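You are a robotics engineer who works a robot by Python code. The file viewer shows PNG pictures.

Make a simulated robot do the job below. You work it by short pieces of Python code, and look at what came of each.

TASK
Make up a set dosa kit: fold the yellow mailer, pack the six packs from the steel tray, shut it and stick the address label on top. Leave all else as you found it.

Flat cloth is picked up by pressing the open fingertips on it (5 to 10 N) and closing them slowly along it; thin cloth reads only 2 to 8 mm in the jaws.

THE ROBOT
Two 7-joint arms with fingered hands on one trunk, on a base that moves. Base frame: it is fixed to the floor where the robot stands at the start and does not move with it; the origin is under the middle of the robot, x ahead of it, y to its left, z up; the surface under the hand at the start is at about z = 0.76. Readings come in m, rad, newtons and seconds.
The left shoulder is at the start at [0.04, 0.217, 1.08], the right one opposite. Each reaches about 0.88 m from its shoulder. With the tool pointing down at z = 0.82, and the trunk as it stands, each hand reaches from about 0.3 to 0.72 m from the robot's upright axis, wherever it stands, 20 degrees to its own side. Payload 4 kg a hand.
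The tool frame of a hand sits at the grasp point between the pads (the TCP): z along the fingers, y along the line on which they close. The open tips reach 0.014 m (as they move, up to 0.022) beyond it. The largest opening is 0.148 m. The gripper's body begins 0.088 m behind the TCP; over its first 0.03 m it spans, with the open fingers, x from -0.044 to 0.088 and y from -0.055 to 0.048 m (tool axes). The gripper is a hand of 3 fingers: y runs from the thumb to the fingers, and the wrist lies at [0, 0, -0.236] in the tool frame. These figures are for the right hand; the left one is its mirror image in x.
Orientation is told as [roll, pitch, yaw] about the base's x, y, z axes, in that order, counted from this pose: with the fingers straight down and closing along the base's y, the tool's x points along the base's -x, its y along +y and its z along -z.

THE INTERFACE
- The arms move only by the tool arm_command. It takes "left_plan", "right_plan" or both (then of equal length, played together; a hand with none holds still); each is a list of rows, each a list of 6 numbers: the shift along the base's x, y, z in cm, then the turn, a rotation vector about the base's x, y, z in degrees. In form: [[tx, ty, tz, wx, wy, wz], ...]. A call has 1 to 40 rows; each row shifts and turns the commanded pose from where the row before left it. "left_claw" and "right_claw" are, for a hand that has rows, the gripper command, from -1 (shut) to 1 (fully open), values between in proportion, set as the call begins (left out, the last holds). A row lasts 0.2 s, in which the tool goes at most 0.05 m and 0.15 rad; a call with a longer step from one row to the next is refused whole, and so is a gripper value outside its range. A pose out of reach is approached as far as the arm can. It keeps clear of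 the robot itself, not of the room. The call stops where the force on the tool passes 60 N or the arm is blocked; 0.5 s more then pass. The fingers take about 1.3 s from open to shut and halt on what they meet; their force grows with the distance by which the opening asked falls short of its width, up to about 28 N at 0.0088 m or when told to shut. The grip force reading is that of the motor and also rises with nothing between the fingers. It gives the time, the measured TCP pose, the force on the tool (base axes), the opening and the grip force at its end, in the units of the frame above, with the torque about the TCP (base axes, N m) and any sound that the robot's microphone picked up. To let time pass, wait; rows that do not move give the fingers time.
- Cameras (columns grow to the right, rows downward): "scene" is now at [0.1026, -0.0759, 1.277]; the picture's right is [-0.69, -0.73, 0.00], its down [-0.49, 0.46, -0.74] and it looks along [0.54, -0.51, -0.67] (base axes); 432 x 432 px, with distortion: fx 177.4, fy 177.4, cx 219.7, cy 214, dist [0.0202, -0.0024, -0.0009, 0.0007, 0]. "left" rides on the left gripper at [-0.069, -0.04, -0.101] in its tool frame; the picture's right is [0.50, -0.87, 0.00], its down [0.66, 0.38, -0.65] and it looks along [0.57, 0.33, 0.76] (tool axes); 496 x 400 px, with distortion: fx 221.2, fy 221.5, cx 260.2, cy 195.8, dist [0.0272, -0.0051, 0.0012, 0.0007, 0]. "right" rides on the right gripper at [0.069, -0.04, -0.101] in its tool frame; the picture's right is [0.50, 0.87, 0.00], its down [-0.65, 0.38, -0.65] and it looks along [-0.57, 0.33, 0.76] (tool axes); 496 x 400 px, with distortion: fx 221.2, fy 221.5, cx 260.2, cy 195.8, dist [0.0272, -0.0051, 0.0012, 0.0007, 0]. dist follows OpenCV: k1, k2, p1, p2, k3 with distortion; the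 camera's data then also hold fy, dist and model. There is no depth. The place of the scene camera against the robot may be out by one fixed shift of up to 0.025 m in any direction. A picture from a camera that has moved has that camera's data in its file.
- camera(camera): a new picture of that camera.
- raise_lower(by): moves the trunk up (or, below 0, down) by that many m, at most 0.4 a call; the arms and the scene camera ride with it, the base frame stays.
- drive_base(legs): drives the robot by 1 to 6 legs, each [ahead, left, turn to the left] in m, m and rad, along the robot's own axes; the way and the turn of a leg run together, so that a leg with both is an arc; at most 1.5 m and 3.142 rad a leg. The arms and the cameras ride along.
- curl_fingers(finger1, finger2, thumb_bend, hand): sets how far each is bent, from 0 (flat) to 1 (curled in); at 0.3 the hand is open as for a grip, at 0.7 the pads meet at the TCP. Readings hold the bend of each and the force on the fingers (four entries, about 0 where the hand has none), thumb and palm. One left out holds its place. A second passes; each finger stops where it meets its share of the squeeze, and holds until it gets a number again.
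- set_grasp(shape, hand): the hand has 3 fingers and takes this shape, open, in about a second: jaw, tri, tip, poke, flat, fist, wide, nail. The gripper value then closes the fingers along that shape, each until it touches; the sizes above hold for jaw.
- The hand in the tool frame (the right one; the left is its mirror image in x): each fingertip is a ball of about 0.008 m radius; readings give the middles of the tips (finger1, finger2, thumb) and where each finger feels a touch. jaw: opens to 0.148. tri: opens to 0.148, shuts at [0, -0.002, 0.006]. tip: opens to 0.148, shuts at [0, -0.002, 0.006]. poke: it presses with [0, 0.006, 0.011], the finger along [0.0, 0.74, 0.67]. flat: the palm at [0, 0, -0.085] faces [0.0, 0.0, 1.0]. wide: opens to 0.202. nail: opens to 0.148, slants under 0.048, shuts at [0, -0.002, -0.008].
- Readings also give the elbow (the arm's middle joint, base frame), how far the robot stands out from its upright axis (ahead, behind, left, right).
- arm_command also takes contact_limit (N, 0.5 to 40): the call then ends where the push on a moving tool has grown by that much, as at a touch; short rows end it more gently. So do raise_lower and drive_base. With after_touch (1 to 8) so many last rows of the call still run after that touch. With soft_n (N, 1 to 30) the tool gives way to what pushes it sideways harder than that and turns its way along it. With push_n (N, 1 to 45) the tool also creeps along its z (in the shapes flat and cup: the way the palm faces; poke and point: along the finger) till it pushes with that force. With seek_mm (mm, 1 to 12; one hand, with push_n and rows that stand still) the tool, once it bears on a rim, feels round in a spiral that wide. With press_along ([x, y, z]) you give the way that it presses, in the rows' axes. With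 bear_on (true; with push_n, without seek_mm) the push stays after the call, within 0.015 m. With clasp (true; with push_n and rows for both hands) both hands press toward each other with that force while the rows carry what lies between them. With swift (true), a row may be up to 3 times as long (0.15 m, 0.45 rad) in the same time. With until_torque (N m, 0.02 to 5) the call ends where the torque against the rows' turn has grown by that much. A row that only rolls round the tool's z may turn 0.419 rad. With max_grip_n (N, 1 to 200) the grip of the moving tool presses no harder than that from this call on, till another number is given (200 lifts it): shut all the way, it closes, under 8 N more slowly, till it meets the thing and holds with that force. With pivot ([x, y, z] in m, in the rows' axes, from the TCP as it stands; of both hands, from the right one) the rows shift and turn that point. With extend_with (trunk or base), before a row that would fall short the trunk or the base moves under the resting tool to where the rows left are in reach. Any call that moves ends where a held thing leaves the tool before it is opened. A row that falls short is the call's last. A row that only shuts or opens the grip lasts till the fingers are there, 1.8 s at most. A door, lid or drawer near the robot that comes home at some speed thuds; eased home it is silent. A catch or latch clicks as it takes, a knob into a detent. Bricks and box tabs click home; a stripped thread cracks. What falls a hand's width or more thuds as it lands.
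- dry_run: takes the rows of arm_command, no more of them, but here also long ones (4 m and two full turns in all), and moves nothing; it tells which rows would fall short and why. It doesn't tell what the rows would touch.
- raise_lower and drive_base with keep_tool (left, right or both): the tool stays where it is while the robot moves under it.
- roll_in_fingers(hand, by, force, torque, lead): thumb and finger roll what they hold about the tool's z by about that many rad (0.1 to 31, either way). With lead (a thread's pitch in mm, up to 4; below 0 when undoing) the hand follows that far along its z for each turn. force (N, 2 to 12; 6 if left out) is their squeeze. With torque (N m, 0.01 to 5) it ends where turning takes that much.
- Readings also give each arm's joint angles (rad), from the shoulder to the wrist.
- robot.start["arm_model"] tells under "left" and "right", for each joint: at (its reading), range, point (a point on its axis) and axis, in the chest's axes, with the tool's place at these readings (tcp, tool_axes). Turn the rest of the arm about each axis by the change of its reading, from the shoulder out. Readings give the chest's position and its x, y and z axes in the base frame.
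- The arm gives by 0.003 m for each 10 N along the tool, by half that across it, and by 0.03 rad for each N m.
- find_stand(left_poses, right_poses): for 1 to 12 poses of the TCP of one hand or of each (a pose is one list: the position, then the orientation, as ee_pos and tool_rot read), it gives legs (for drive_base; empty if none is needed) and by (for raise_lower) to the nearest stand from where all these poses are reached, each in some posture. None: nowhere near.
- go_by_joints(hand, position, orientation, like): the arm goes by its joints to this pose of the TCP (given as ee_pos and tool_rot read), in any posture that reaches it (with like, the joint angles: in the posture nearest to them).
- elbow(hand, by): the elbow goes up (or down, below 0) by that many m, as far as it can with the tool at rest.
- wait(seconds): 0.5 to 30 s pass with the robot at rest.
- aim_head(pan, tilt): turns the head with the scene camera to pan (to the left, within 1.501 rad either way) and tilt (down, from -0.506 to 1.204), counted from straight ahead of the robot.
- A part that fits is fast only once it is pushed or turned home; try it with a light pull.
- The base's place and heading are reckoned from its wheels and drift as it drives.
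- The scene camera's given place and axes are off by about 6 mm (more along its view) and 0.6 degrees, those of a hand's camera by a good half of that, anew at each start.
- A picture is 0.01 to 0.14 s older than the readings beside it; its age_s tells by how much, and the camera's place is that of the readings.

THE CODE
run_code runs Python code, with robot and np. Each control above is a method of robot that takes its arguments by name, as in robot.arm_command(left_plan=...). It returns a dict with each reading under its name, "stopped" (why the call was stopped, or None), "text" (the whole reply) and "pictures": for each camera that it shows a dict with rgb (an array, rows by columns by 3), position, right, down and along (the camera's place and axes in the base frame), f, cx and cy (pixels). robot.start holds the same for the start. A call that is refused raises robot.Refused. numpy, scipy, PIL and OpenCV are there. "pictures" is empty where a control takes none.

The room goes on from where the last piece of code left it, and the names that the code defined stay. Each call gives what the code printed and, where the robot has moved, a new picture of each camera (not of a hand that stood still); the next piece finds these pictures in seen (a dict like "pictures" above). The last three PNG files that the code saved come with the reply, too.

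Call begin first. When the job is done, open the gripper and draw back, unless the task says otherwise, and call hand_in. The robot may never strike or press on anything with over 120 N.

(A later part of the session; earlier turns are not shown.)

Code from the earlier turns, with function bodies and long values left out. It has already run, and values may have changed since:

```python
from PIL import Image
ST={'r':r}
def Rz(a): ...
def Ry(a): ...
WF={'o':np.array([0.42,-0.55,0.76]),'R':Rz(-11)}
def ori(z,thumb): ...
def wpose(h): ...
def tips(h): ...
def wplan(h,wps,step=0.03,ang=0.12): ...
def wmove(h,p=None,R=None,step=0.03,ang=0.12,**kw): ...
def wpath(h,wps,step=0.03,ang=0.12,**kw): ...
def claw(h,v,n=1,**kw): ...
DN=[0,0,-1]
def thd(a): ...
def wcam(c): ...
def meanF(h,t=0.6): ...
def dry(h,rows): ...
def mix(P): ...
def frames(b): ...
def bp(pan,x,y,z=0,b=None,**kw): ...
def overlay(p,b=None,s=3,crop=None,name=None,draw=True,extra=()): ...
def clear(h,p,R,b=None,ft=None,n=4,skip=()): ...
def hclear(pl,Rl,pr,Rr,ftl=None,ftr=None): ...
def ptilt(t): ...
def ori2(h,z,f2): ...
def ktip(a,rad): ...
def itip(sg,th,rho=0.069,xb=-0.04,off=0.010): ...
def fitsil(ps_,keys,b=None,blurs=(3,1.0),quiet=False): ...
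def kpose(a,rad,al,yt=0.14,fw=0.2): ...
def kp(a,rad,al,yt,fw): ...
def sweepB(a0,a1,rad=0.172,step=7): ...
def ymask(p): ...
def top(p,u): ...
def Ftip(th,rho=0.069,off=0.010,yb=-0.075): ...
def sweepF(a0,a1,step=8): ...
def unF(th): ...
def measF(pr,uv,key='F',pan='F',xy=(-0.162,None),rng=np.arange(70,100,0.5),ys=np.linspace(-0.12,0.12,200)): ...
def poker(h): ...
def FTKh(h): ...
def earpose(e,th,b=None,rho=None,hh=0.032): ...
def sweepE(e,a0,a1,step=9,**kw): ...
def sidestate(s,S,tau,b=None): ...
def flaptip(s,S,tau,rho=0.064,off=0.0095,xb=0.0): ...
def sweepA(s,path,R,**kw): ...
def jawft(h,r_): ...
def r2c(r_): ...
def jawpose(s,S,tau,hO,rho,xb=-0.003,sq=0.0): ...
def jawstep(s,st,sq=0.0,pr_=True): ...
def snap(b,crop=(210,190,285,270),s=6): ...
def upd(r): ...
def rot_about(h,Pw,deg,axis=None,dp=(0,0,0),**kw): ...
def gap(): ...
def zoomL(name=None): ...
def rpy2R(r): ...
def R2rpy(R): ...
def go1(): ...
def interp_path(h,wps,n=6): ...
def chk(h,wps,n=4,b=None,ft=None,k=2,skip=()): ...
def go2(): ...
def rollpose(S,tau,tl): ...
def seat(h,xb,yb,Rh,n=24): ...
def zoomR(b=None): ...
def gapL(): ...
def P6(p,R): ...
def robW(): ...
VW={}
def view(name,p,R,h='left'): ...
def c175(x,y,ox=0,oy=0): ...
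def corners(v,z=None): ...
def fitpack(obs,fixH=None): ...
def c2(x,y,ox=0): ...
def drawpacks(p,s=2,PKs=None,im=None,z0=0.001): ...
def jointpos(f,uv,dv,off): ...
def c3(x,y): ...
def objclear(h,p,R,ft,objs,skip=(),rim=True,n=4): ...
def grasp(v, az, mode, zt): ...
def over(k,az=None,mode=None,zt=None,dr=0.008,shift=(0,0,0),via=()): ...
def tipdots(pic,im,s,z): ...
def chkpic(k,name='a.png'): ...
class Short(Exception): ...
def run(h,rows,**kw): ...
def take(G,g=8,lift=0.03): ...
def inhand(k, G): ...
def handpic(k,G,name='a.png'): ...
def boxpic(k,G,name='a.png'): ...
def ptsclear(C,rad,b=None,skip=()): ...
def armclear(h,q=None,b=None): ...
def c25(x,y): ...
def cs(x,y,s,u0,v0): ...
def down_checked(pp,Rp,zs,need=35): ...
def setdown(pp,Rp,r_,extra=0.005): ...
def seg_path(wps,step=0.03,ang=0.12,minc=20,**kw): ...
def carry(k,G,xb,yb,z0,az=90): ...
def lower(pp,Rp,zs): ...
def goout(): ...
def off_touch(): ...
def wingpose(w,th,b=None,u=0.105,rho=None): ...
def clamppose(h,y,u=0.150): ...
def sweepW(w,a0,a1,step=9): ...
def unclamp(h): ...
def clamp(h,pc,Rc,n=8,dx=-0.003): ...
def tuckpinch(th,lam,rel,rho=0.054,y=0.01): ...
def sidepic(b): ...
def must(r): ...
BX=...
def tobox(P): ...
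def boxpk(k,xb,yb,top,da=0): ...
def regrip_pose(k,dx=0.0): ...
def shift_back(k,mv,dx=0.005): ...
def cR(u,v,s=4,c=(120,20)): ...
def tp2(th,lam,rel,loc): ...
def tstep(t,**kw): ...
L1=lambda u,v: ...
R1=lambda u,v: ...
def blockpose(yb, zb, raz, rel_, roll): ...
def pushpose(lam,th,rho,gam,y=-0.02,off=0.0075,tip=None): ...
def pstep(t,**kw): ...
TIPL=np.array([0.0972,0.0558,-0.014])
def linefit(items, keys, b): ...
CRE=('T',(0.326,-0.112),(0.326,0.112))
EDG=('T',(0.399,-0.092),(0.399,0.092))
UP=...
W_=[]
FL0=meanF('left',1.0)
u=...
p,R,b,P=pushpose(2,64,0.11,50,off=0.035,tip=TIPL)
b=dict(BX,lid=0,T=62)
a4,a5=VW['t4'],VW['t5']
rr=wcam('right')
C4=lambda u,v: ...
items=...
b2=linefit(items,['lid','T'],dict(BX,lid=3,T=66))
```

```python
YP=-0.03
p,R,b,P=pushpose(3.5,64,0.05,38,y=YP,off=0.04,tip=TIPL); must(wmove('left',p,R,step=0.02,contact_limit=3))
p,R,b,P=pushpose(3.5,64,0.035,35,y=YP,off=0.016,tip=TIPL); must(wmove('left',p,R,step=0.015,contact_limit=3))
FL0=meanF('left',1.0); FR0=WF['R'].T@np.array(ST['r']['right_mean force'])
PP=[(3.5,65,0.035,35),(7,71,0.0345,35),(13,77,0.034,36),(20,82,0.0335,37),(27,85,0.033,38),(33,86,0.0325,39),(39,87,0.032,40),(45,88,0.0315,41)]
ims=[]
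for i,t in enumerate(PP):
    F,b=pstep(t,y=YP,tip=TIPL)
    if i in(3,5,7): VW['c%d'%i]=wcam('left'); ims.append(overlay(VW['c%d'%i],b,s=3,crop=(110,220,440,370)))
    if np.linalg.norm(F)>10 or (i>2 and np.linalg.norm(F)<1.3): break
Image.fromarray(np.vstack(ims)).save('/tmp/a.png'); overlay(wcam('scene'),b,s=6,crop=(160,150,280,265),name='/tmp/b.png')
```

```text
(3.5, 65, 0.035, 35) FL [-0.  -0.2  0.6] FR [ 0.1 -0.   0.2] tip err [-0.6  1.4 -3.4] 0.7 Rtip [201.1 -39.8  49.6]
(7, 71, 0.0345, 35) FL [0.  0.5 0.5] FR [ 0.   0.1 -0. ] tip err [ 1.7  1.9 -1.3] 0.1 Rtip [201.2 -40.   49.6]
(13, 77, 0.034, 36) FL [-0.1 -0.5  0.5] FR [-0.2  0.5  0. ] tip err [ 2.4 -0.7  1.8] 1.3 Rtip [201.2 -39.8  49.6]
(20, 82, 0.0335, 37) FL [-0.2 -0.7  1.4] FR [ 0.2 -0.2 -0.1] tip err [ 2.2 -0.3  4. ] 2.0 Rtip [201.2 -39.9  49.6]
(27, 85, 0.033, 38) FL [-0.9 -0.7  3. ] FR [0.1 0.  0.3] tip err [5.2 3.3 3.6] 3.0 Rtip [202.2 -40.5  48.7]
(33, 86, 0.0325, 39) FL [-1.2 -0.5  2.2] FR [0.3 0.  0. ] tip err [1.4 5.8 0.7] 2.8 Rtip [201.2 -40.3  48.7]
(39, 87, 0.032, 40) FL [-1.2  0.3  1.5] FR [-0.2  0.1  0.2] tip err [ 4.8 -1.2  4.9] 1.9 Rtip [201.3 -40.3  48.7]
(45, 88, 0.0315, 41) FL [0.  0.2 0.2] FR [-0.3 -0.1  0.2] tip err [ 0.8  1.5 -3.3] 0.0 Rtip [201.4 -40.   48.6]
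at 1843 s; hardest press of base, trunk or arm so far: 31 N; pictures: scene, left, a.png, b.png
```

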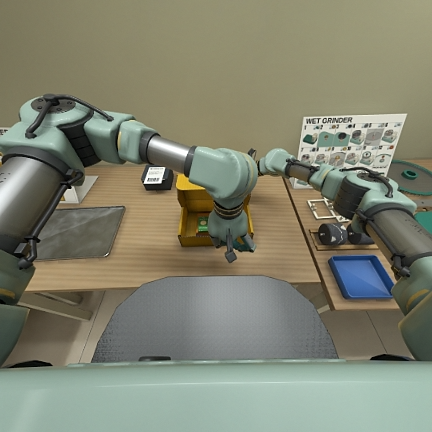

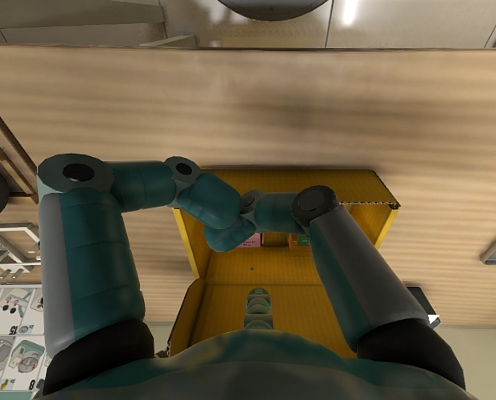

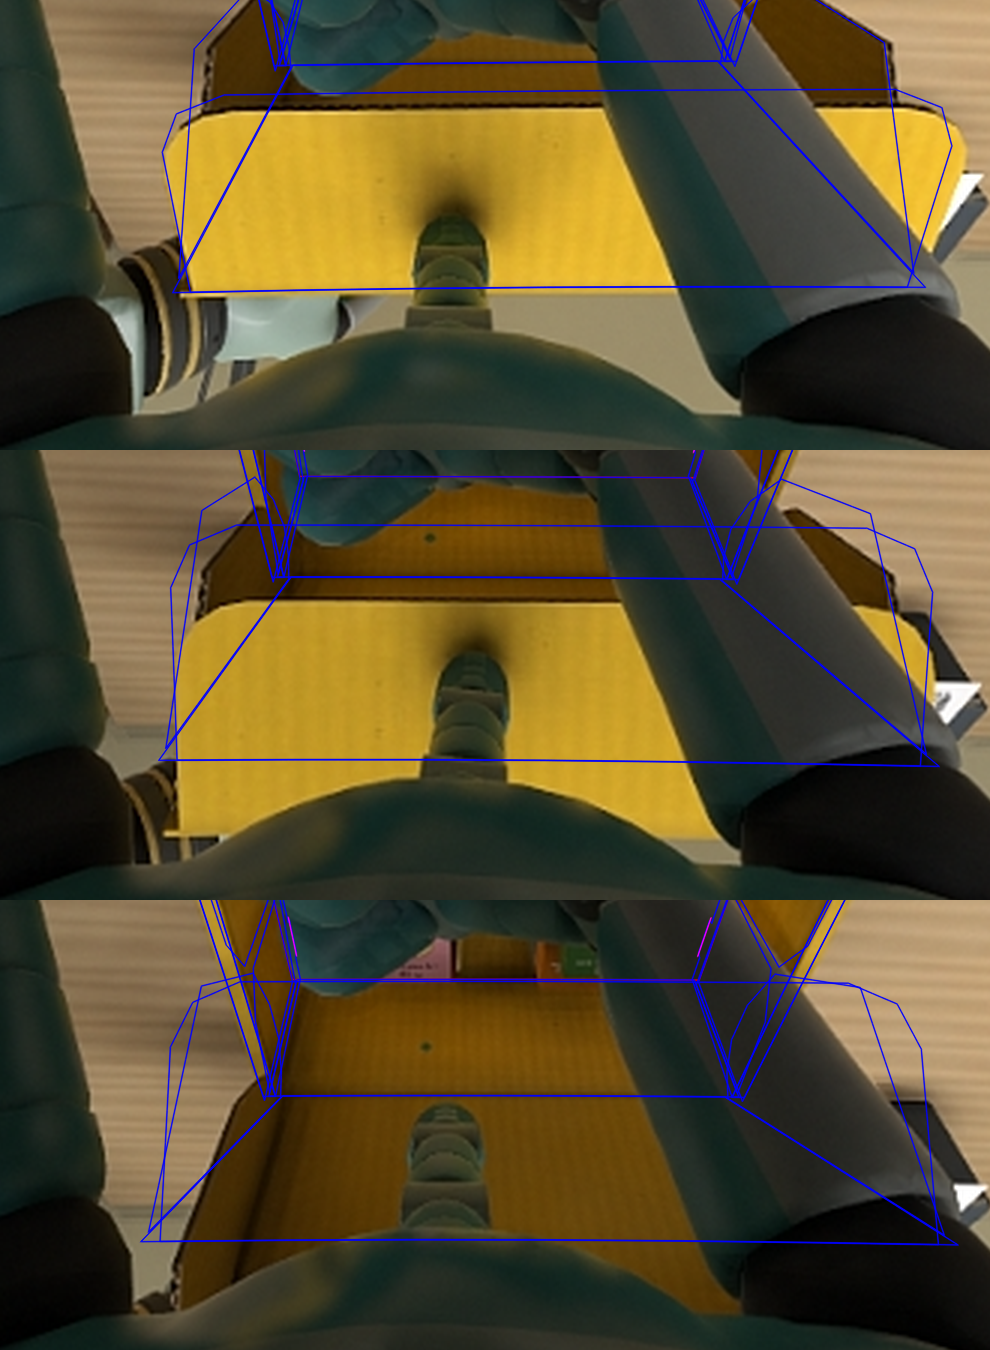

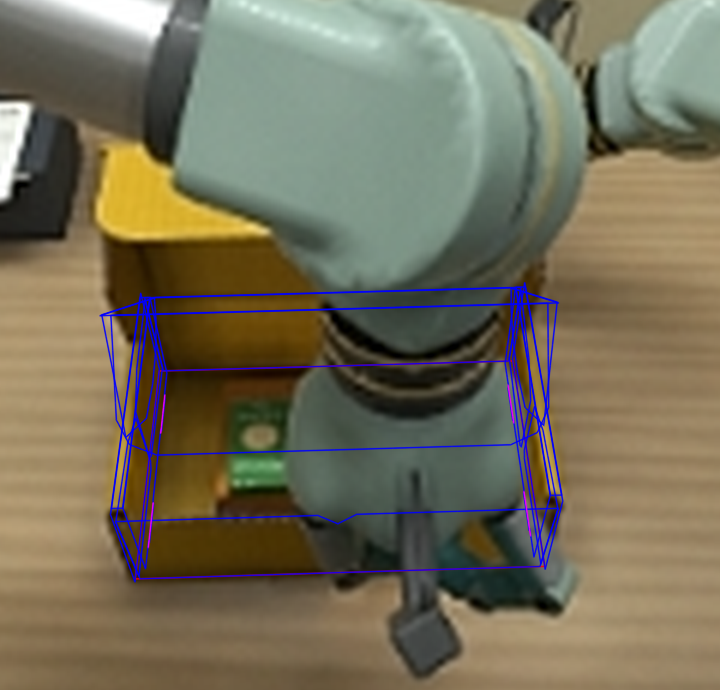

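```python
pl,Rl=wpose('left')
must(wmove('left',pl+[-0.012,0,0.07],Rl,step=0.02,contact_limit=3)); VW['t6']=wcam('left')
must(wmove('left',[-0.045,-0.01,0.33],Rl,step=0.03,contact_limit=3)); VW['t7']=wcam('left'); print(clear('left',*wpose('left'),b=dict(BX,lid=10,T=67)))
b=dict(BX,lid=10,T=67)
overlay(VW['t7'],b,s=4,crop=(120,100,430,330),name='/tmp/a.png'); overlay(wcam('scene'),b,s=6,crop=(160,140,280,265),name='/tmp/b.png'); overlay(wcam('right'),b,s=2,name='/tmp/c.png')
```

```text
f2T-T:79 f2m-T:86 f2T-lid:126 f2p-T:129
at 1852 s; hardest press of base, trunk or arm so far: 31 N; pictures: scene, left, a.png, b.png, c.png
```

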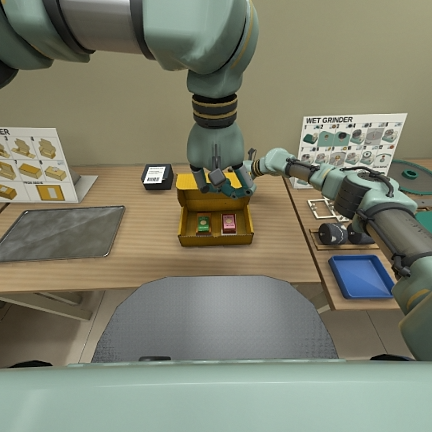

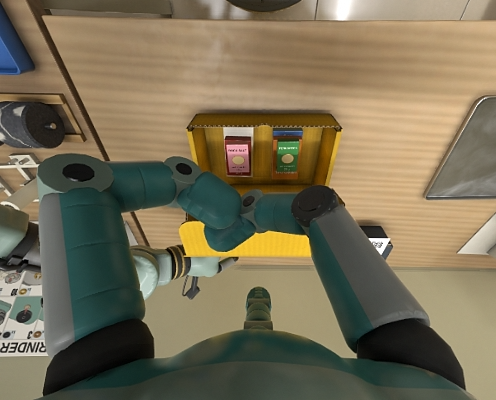

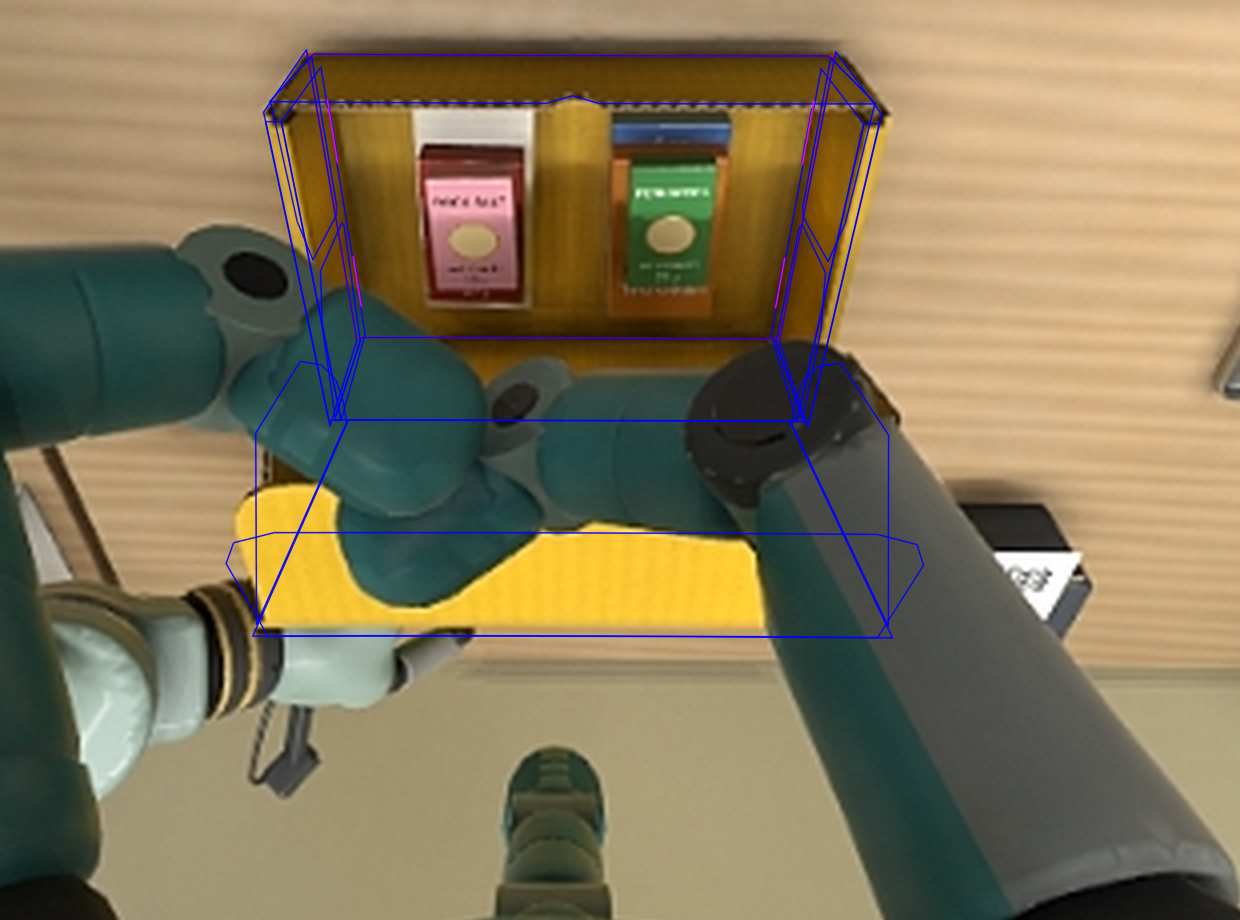

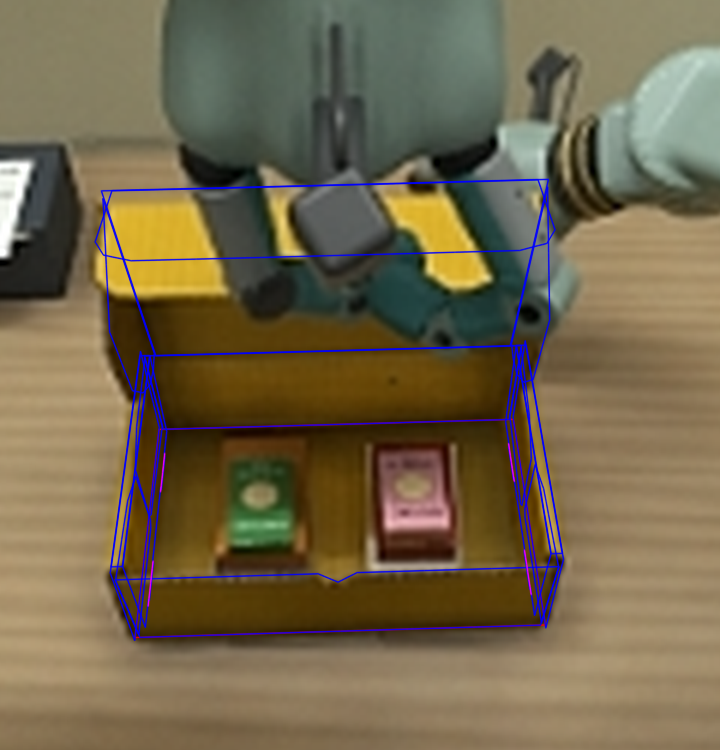

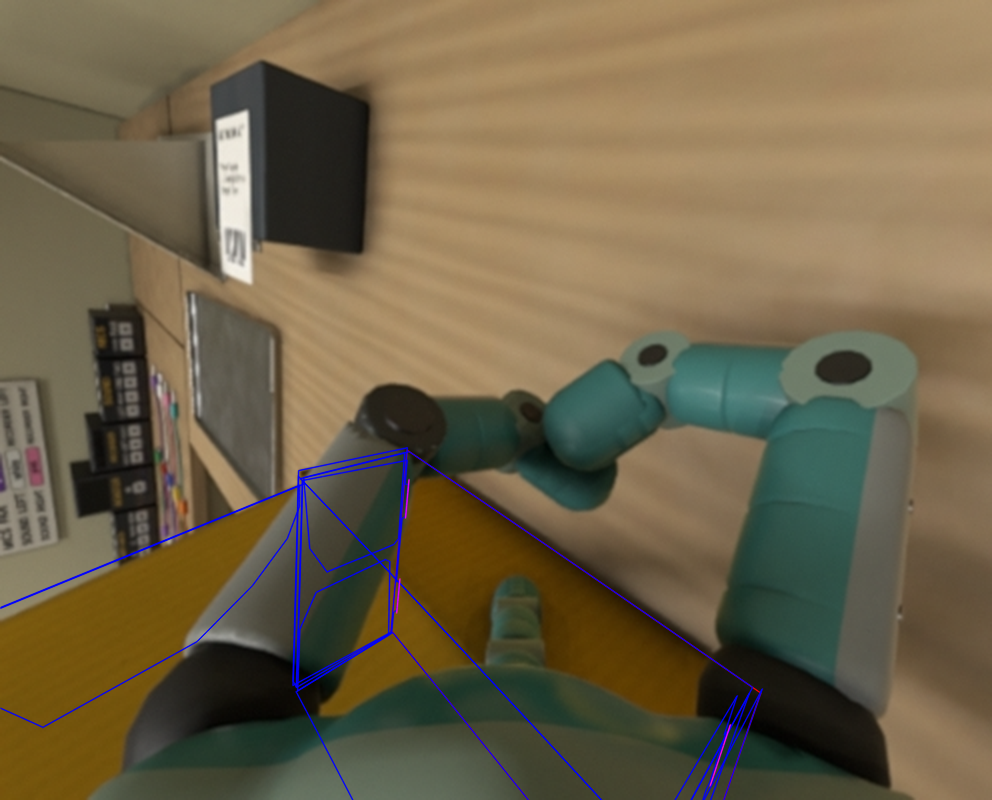

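```python
a=VW['t7']; s_=wcam('scene'); rr=wcam('right'); C7=lambda u,v:cR(u,v,4,(120,100))
items=[(a,*EDG,C7(295,484)),(a,*CRE,C7(400,627)),(a,*CRE,C7(700,629)),(s_,*CRE,cR(160,201,6,(160,140))),(s_,*EDG,cR(180,298,6,(160,140))),(rr,'lid',(0.163,0.1175),(0.326,0.1175),cR(20,612,2,(0,0)))]
b2=linefit(items,['lid','T'],dict(BX,lid=12,T=75)); BX.update(lid=b2['lid'],T=b2['T'])
def cornerpose(lam,s,gam,r_,y=-0.005,off=0.0075,ft=None):
    R=Rz(BX['yaw'])@Ry(-gam)@ori(DN,thd(180)); ft=jawft('left',r_) if ft is None else ft
    P=bp('lid',0.326-s,y,-off,dict(BX,lid=lam)); p=P-R@((ft[0]+ft[1])/2)
    return p,R,p+R@ft[2]
def tuck_from_thumb(lam,Pt,off=0.0075):
    Rl_,tl=frames(dict(BX,lid=lam))['lid']; q=Rl_.T@(Pt-tl); u,w=q[0]-0.326,q[2]; d=np.hypot(u,w)
    return np.degrees(np.arctan2(w,u)+np.arcsin(off/d)),np.sqrt(d*d-off*off)
prr,Rrr=wpose('right')
P1=[(BX['lid'],0.018,0,0.0815),(20,0.022,0,0.0815),(30,0.026,0,0.0815),(40,0.030,0,0.0815),(50,0.034,0,0.0815),(55,0.036,0,0.0815)]
for t in P1:
    p,R,Pt=cornerpose(*t); b=dict(BX,lid=t[0]); print(t,(p*1000).round(),'thumb',(Pt*1000).round(),clear('left',p,R,b=b,ft=jawft('left',t[3]),n=6),hclear(p,R,prr,Rrr,ftl=jawft('left',t[3])))
for r_ in (0.0815,0.065):
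  for s in (0.04,0.06,0.08,0.10):
    for gam in (0,5,10):
        p,R,Pt=cornerpose(57,s,gam,r_); print(r_,s,gam,np.round(tuck_from_thumb(57,Pt),3))
p0,R0,_=cornerpose(*P1[0],off=0.022)
wps=[(np.array([0.06,0,0.35]),R0),(p0+[0,0,0.07],R0),(p0,R0)]+[cornerpose(*t)[:2] for t in P1]
dry('left',wplan('left',wps,step=0.045,ang=0.14))
```

```text
{'lid': 12.0, 'T': 75.3} [ 0.5  1.   1.3 -0.5 -1.  -1.6]
(12.030089348550845, 0.018, 0, 0.0815) [122.  -5. 229.] thumb [ 41.  -6. 223.] f1T-lid:-2 f1m-lid:-2 f2T-lid:-2 f2m-lid:-2 f1m-T:0 f2m-T:0 (74, 'f1T', 'palm')
(20, 0.022, 0, 0.0815) [104.  -5. 220.] thumb [ 23.  -7. 214.] f1T-lid:-1 f1m-lid:-1 f2T-lid:-1 f2m-lid:-1 f1m-T:3 f2m-T:3 (84, 'f1T', 'palm')
(30, 0.026, 0, 0.0815) [ 84.  -6. 207.] thumb [  2.  -7. 201.] f1T-lid:-1 f2T-lid:-1 f1m-lid:1 f2m-lid:1 f1m-T:8 f2m-T:8 (97, 'f1T', 'palm')
(40, 0.03, 0, 0.0815) [ 66.  -6. 190.] thumb [-15.  -7. 184.] f1T-lid:-1 f2T-lid:-1 f1m-lid:2 f2m-lid:2 f1m-T:13 f2m-T:13 (110, 'f1T', 'palm')
(50, 0.034, 0, 0.0815) [ 53.  -6. 172.] thumb [-29.  -7. 166.] f1T-lid:-2 f2T-lid:-1 f1m-lid:3 f2m-lid:3 f1m-T:19 f2m-T:19 (120, 'f1T', 'palm')
(55, 0.036, 0, 0.0815) [ 47.  -6. 162.] thumb [-34.  -7. 156.] f1T-lid:-1 f2T-lid:-1 f1m-lid:4 f2m-lid:4 f1m-T:22 f2m-T:22 (122, 'f1T', 'f2p')
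0.0815 0.04 0 [46.114  0.085]
0.0815 0.04 5 [52.953  0.087]
0.0815 0.04 10 [59.564  0.089]
0.0815 0.06 0 [57.675  0.071]
0.0815 0.06 5 [65.089  0.075]
0.0815 0.06 10 [71.96  0.08]
0.0815 0.08 0 [7.3552e+01 6.1000e-02]
0.0815 0.08 5 [8.0526e+01 6.7000e-02]
0.0815 0.08 10 [8.6687e+01 7.4000e-02]
0.0815 0.1 0 [9.3184e+01 5.6000e-02]
0.0815 0.1 5 [9.7995e+01 6.5000e-02]
0.0815 0.1 10 [1.02256e+02 7.30000e-02]
0.065 0.04 0 [52.035  0.061]
0.065 0.04 5 [59.359  0.063]
0.065 0.04 10 [6.6301e+01 6.5000e-02]
0.065 0.06 0 [7.0516e+01 4.9000e-02]
0.065 0.06 5 [7.7836e+01 5.3000e-02]
0.065 0.06 10 [8.434e+01 5.800e-02]
0.065 0.08 0 [9.5654e+01 4.3000e-02]
0.065 0.08 5 [1.0026e+02 5.0000e-02]
0.065 0.08 10 [1.04349e+02 5.70000e-02]
0.065 0.1 0 [1.20476e+02 4.60000e-02]
0.065 0.1 5 [1.21006e+02 5.40000e-02]
0.065 0.1 10 [1.22071e+02 6.20000e-02]
19 every row is in reach
at 1852 s; hardest press of base, trunk or arm so far: 31 N; pictures: scene
```

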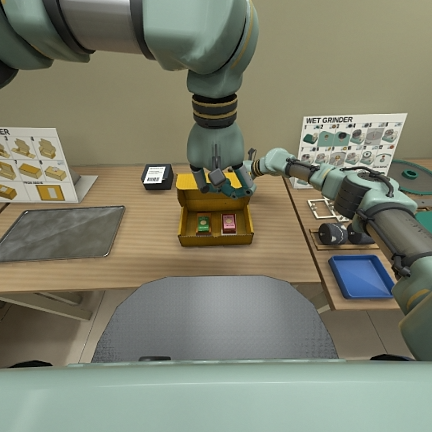

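```python
upd(robot.set_grasp(hand='left',shape='jaw')); claw('left',1,n=3); print(ST['r']['left_fingertips'])
p0,R0,_=cornerpose(*P1[0],off=0.0185)
must(wpath('left',[(np.array([0.06,0,0.35]),R0),(p0+[0,0,0.07],R0)],step=0.035,ang=0.14)); print(armclear('left'))
must(wmove('left',p0,R0,step=0.012,contact_limit=2)); RC=0.066
claw('left',r2c(RC),n=4); FL0=meanF('left',1.0); FR0=WF['R'].T@np.array(ST['r']['right_mean force']); print(ST['r']['left_fingertips'],ST['r']['left_finger forces'])
overlay(wcam('left'),s=2.5,name='/tmp/a.png'); overlay(wcam('scene'),s=6,crop=(160,140,280,265),name='/tmp/b.png')
```

```text
[[-0.0713, 0.0409, 0.0061], [0.0706, 0.0411, 0.0057], [-0.0002, -0.0825, 0.0055]]
((249, 'T'), array([-0.028,  0.227,  0.557]))
[[-0.0563, 0.0327, 0.0064], [0.0568, 0.0335, 0.0057], [0.0, -0.0667, 0.0056]] [0.1, 0.0, 0.0, 0.0, 0.1, 0.0]
at 1862 s; hardest press of base, trunk or arm so far: 31 N; pictures: scene, left, a.png, b.png
```

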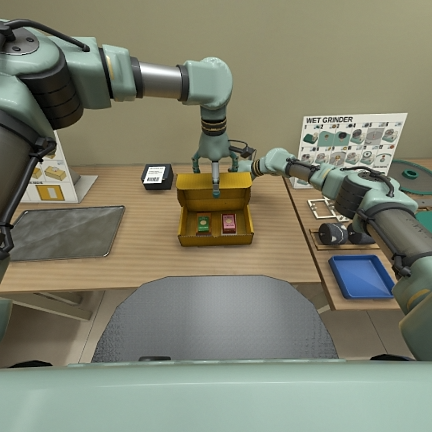

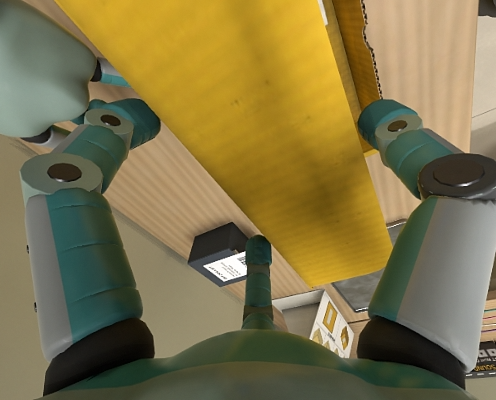

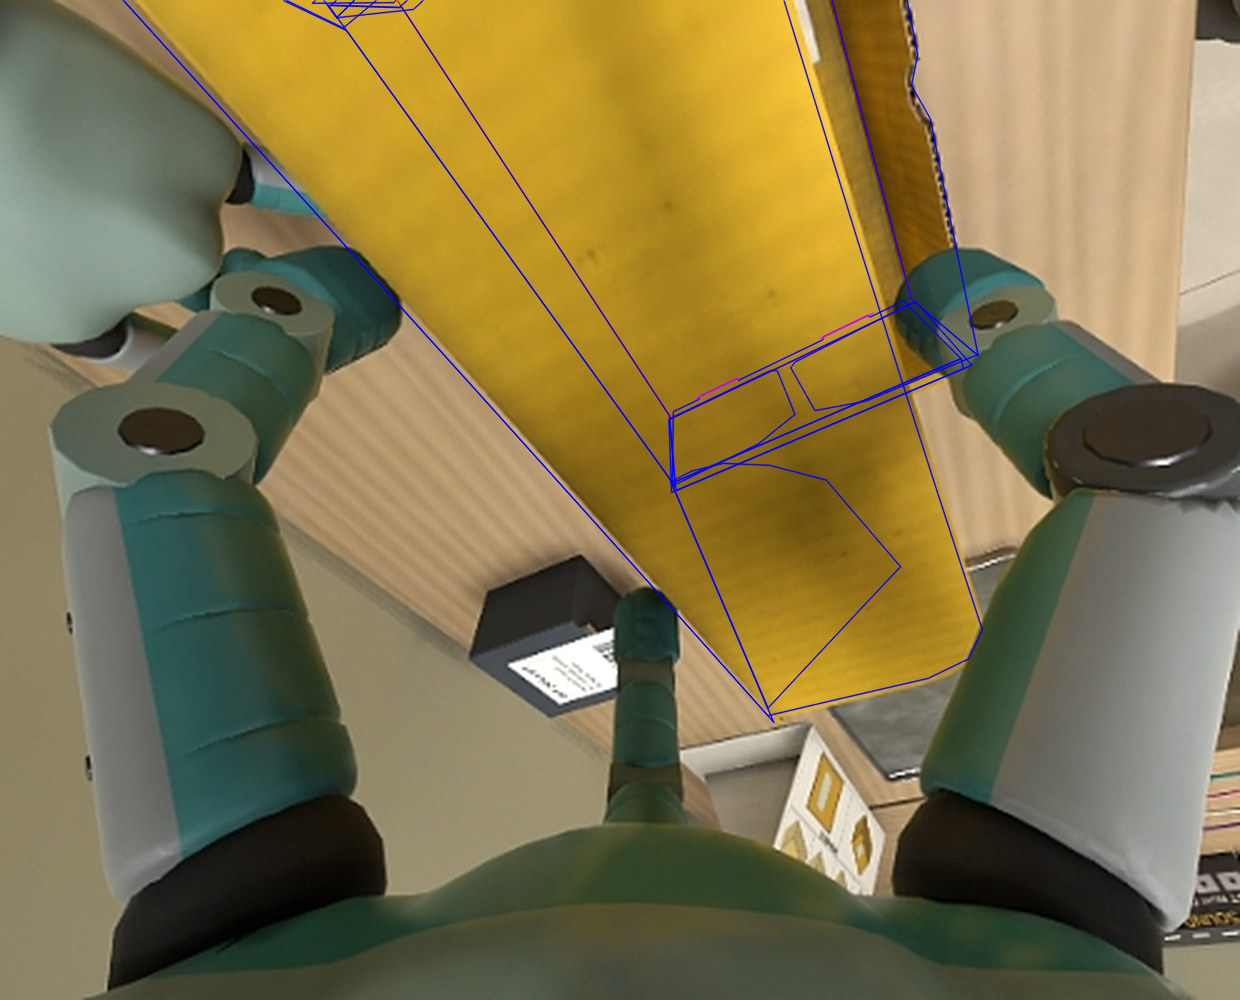

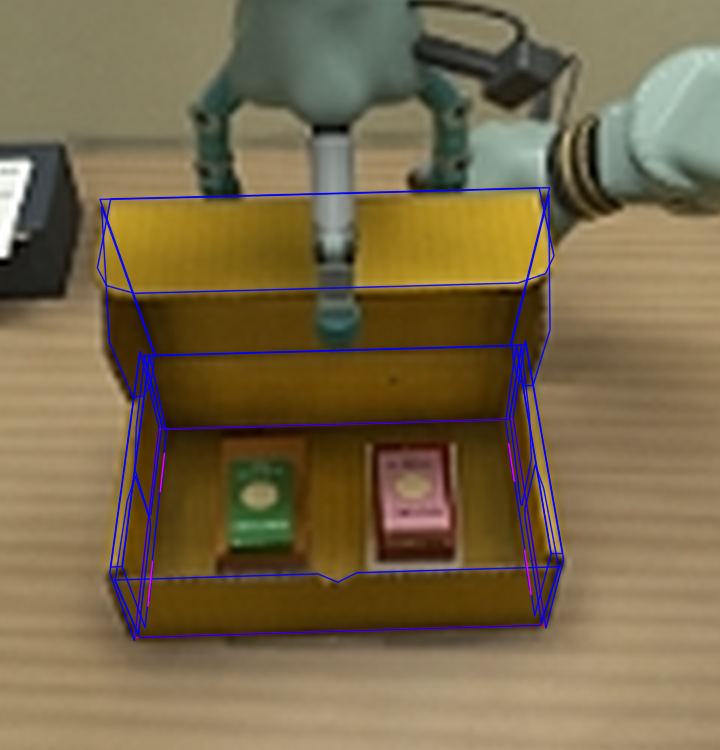

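```python
def cstep(lam,s,gam,step=0.006,**kw):
    p,R,Pt=cornerpose(lam,s,gam,RC,**kw); must(wmove('left',p,R,step=step,ang=0.04))
    F=meanF('left',0.6)-FL0; Fr=WF['R'].T@np.array(ST['r']['right_mean force'])-FR0; th,rho=tuck_from_thumb(lam,tips('left')[2])
    print((lam,s,gam),'FL',F.round(1),'FR',Fr.round(1),'ff',ST['r']['left_finger forces'],'thumb-> th %.1f rho %.3f'%(th,rho),'tip err',((tips('left')[2]-Pt)*1000).round(1))
    return F,th
for t in [(14,0.018),(20,0.021),(27,0.025),(34,0.029)]:
    p,R,Pt=cornerpose(*t,0,RC); print([c for c in clear('left',p,R,b=dict(BX,lid=t[0]),n=14).split() if c.startswith('th')][:2])
    F,th=cstep(*t,0)
    if np.linalg.norm(F)>8: break
b=dict(BX,lid=t[0])
overlay(wcam('left'),b,s=2.5,name='/tmp/a.png'); overlay(wcam('scene'),b,s=6,crop=(160,140,280,265),name='/tmp/b.png'); overlay(wcam('right'),b,s=2,name='/tmp/c.png')
```

```text
['thm-T:6', 'thT-T:11']
(14, 0.018, 0) FL [0.3 0.  0.1] FR [-0.   0.  -0.3] ff [0.3, 0.1, 0.0, 0.1, 0.0, 0.0] thumb-> th 88.6 rho 0.088 tip err [-0.7 -1.5  0.8]
['thm-T:3', 'thT-T:6']
(20, 0.021, 0) FL [ 0.6 -0.9  0.3] FR [ 0.4  0.1 -0.1] ff [0.3, 0.5, 0.0, 0.0, 0.0, 0.0] thumb-> th 83.6 rho 0.086 tip err [-0.5 -1.2  1.4]
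['thT-T:1', 'thm-T:3']
(27, 0.025, 0) FL [0.7 0.5 0.6] FR [ 0.4  0.  -0.1] ff [0.8, 0.4, 0.1, 0.0, 0.0, 0.1] thumb-> th 79.5 rho 0.083 tip err [-1.1 -0.1 -0.5]
['thT-T:2', 'thm-T:8']
(34, 0.029, 0) FL [ 0.6 -0.6  1.7] FR [ 0.3 -0.5  0.5] ff [0.8, 0.9, 0.1, 0.0, 0.0, 0.0] thumb-> th 74.4 rho 0.079 tip err [-0.9  1.5 -0.8]
at 1870 s; hardest press of base, trunk or arm so far: 31 N; pictures: scene, left, a.png, b.png, c.png
```

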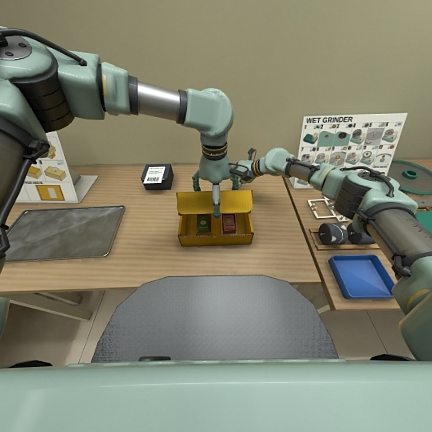

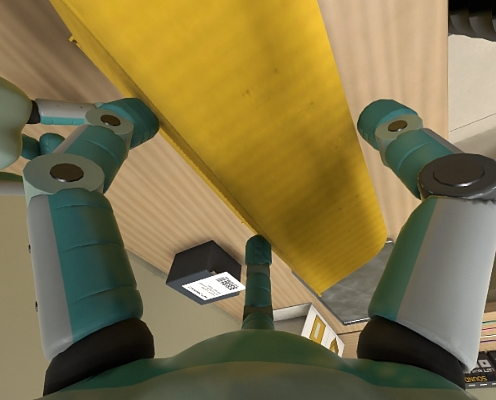

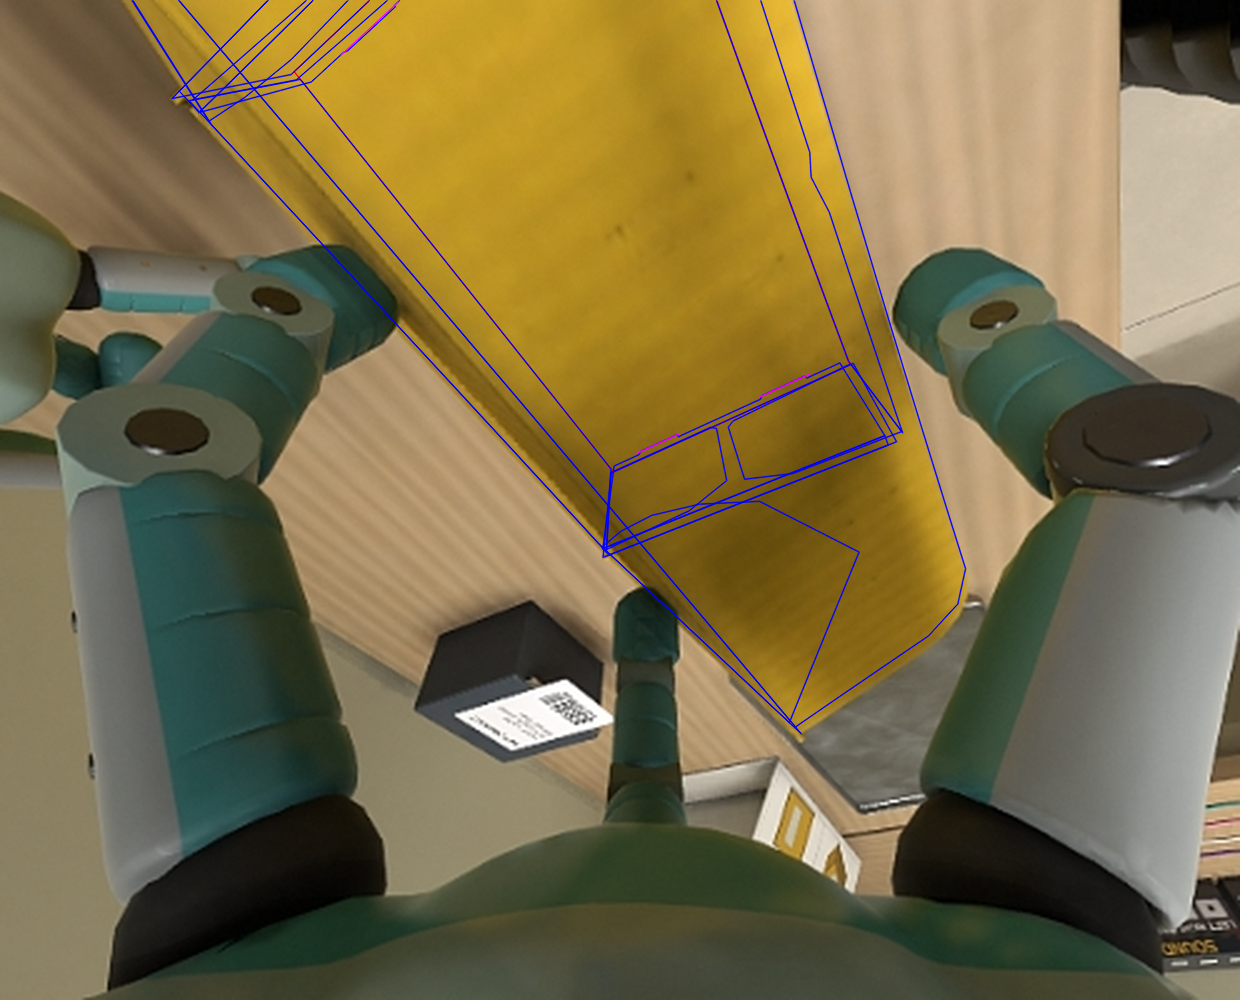

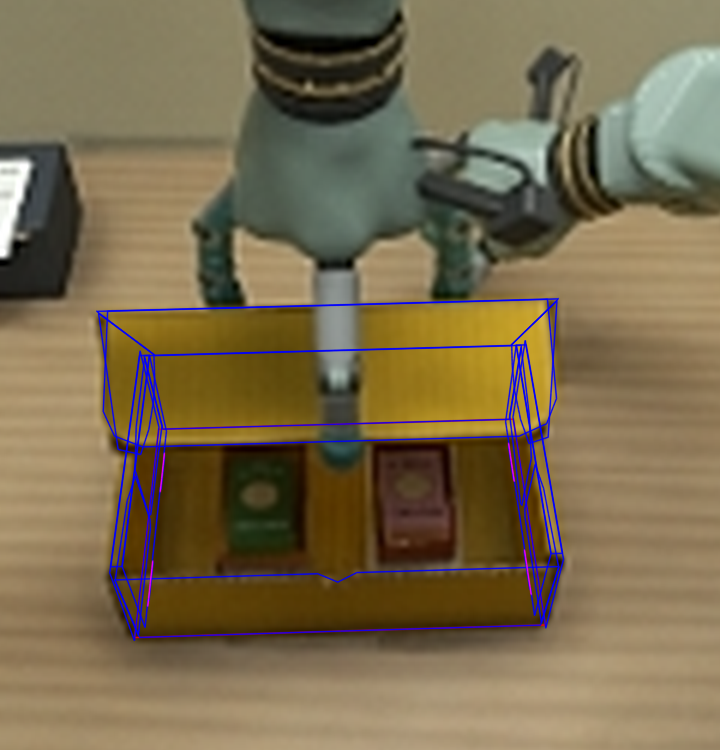

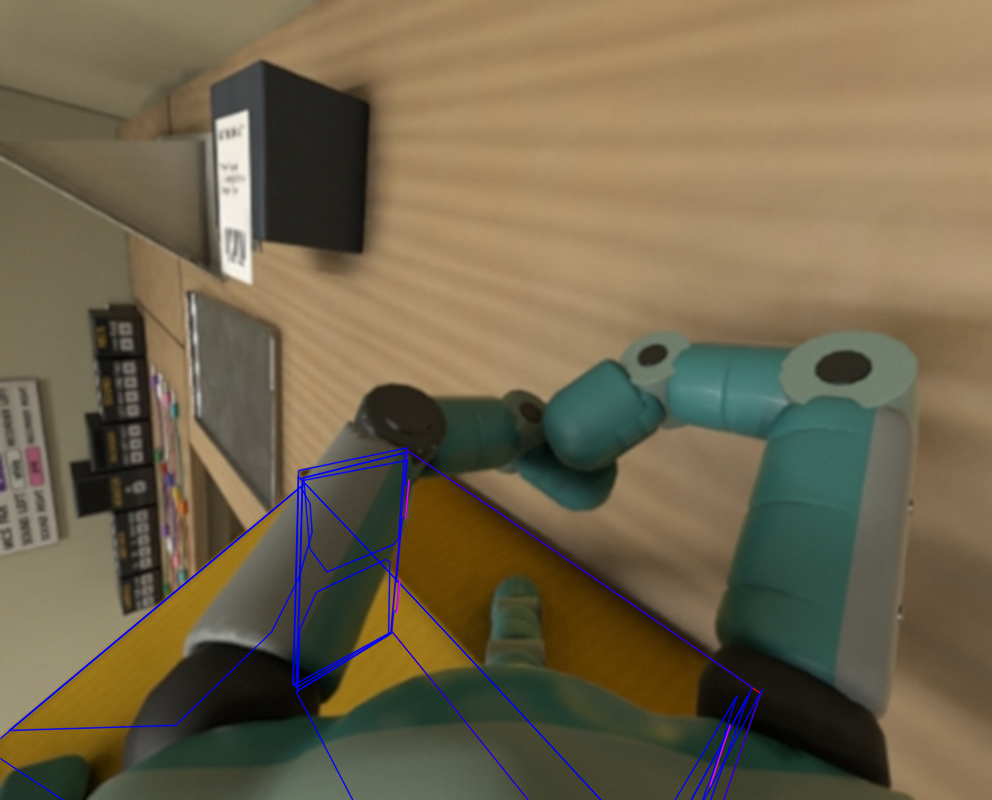

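```python
for t in [(41,0.033,0),(48,0.038,1),(54,0.045,2),(57,0.055,3),(57,0.063,4),(57,0.070,4),(57,0.076,4)]:
    F,th=cstep(*t)
    if np.linalg.norm(F)>10: break
b=dict(BX,lid=t[0],T=th)
overlay(wcam('left'),b,s=2.5,name='/tmp/a.png'); overlay(wcam('scene'),b,s=7,crop=(160,160,280,260),name='/tmp/b.png'); overlay(wcam('right'),b,s=2,name='/tmp/c.png')
```

```text
(41, 0.033, 0) FL [0.8 0.4 1.3] FR [0.3 0.1 0.4] ff [1.4, 0.3, 0.0, 0.0, 0.1, 0.0] thumb-> th 66.7 rho 0.073 tip err [-0.4 -0.6  2.1]
(48, 0.038, 1) FL [ 0.3 -0.   1.6] FR [ 0.2 -0.2 -0.3] ff [1.3, 0.3, 0.0, 0.1, 0.0, 0.1] thumb-> th 64.0 rho 0.068 tip err [-0.4 -0.9  0.1]
(54, 0.045, 2) FL [0.5 0.2 2. ] FR [-0.2  0.1  0. ] ff [1.6, 0.2, 0.0, 0.1, 0.0, 0.0] thumb-> th 61.1 rho 0.063 tip err [-2.1  1.1  1. ]
(57, 0.055, 3) FL [-0.   0.   1.8] FR [-0.1  0.4  0.3] ff [1.4, 0.1, 0.1, 0.0, 0.1, 0.1] thumb-> th 69.3 rho 0.054 tip err [ 0.5 -0.4 -0.1]
(57, 0.063, 4) FL [-1.  -0.8  1.4] FR [ 0.  -0.1 -0.4] ff [0.5, 0.2, 0.0, 0.0, 1.0, 0.0] thumb-> th 78.5 rho 0.053 tip err [-0.8  0.2 -0.7]
(57, 0.07, 4) FL [-1.5 -0.9  1.9] FR [-0.4  0.   0.1] ff [1.4, 0.6, 0.0, 0.0, 1.9, 0.1] thumb-> th 85.1 rho 0.052 tip err [-1.7  1.1 -0.5]
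(57, 0.076, 4) FL [-2.4  0.9  2.1] FR [ 0.1 -0.1  0.1] ff [2.0, 0.0, 0.1, 0.0, 2.5, 0.0] thumb-> th 91.9 rho 0.048 tip err [ 0.  -0.7  2.4]
at 1882 s; hardest press of base, trunk or arm so far: 31 N; pictures: scene, left, a.png, b.png, c.png
```

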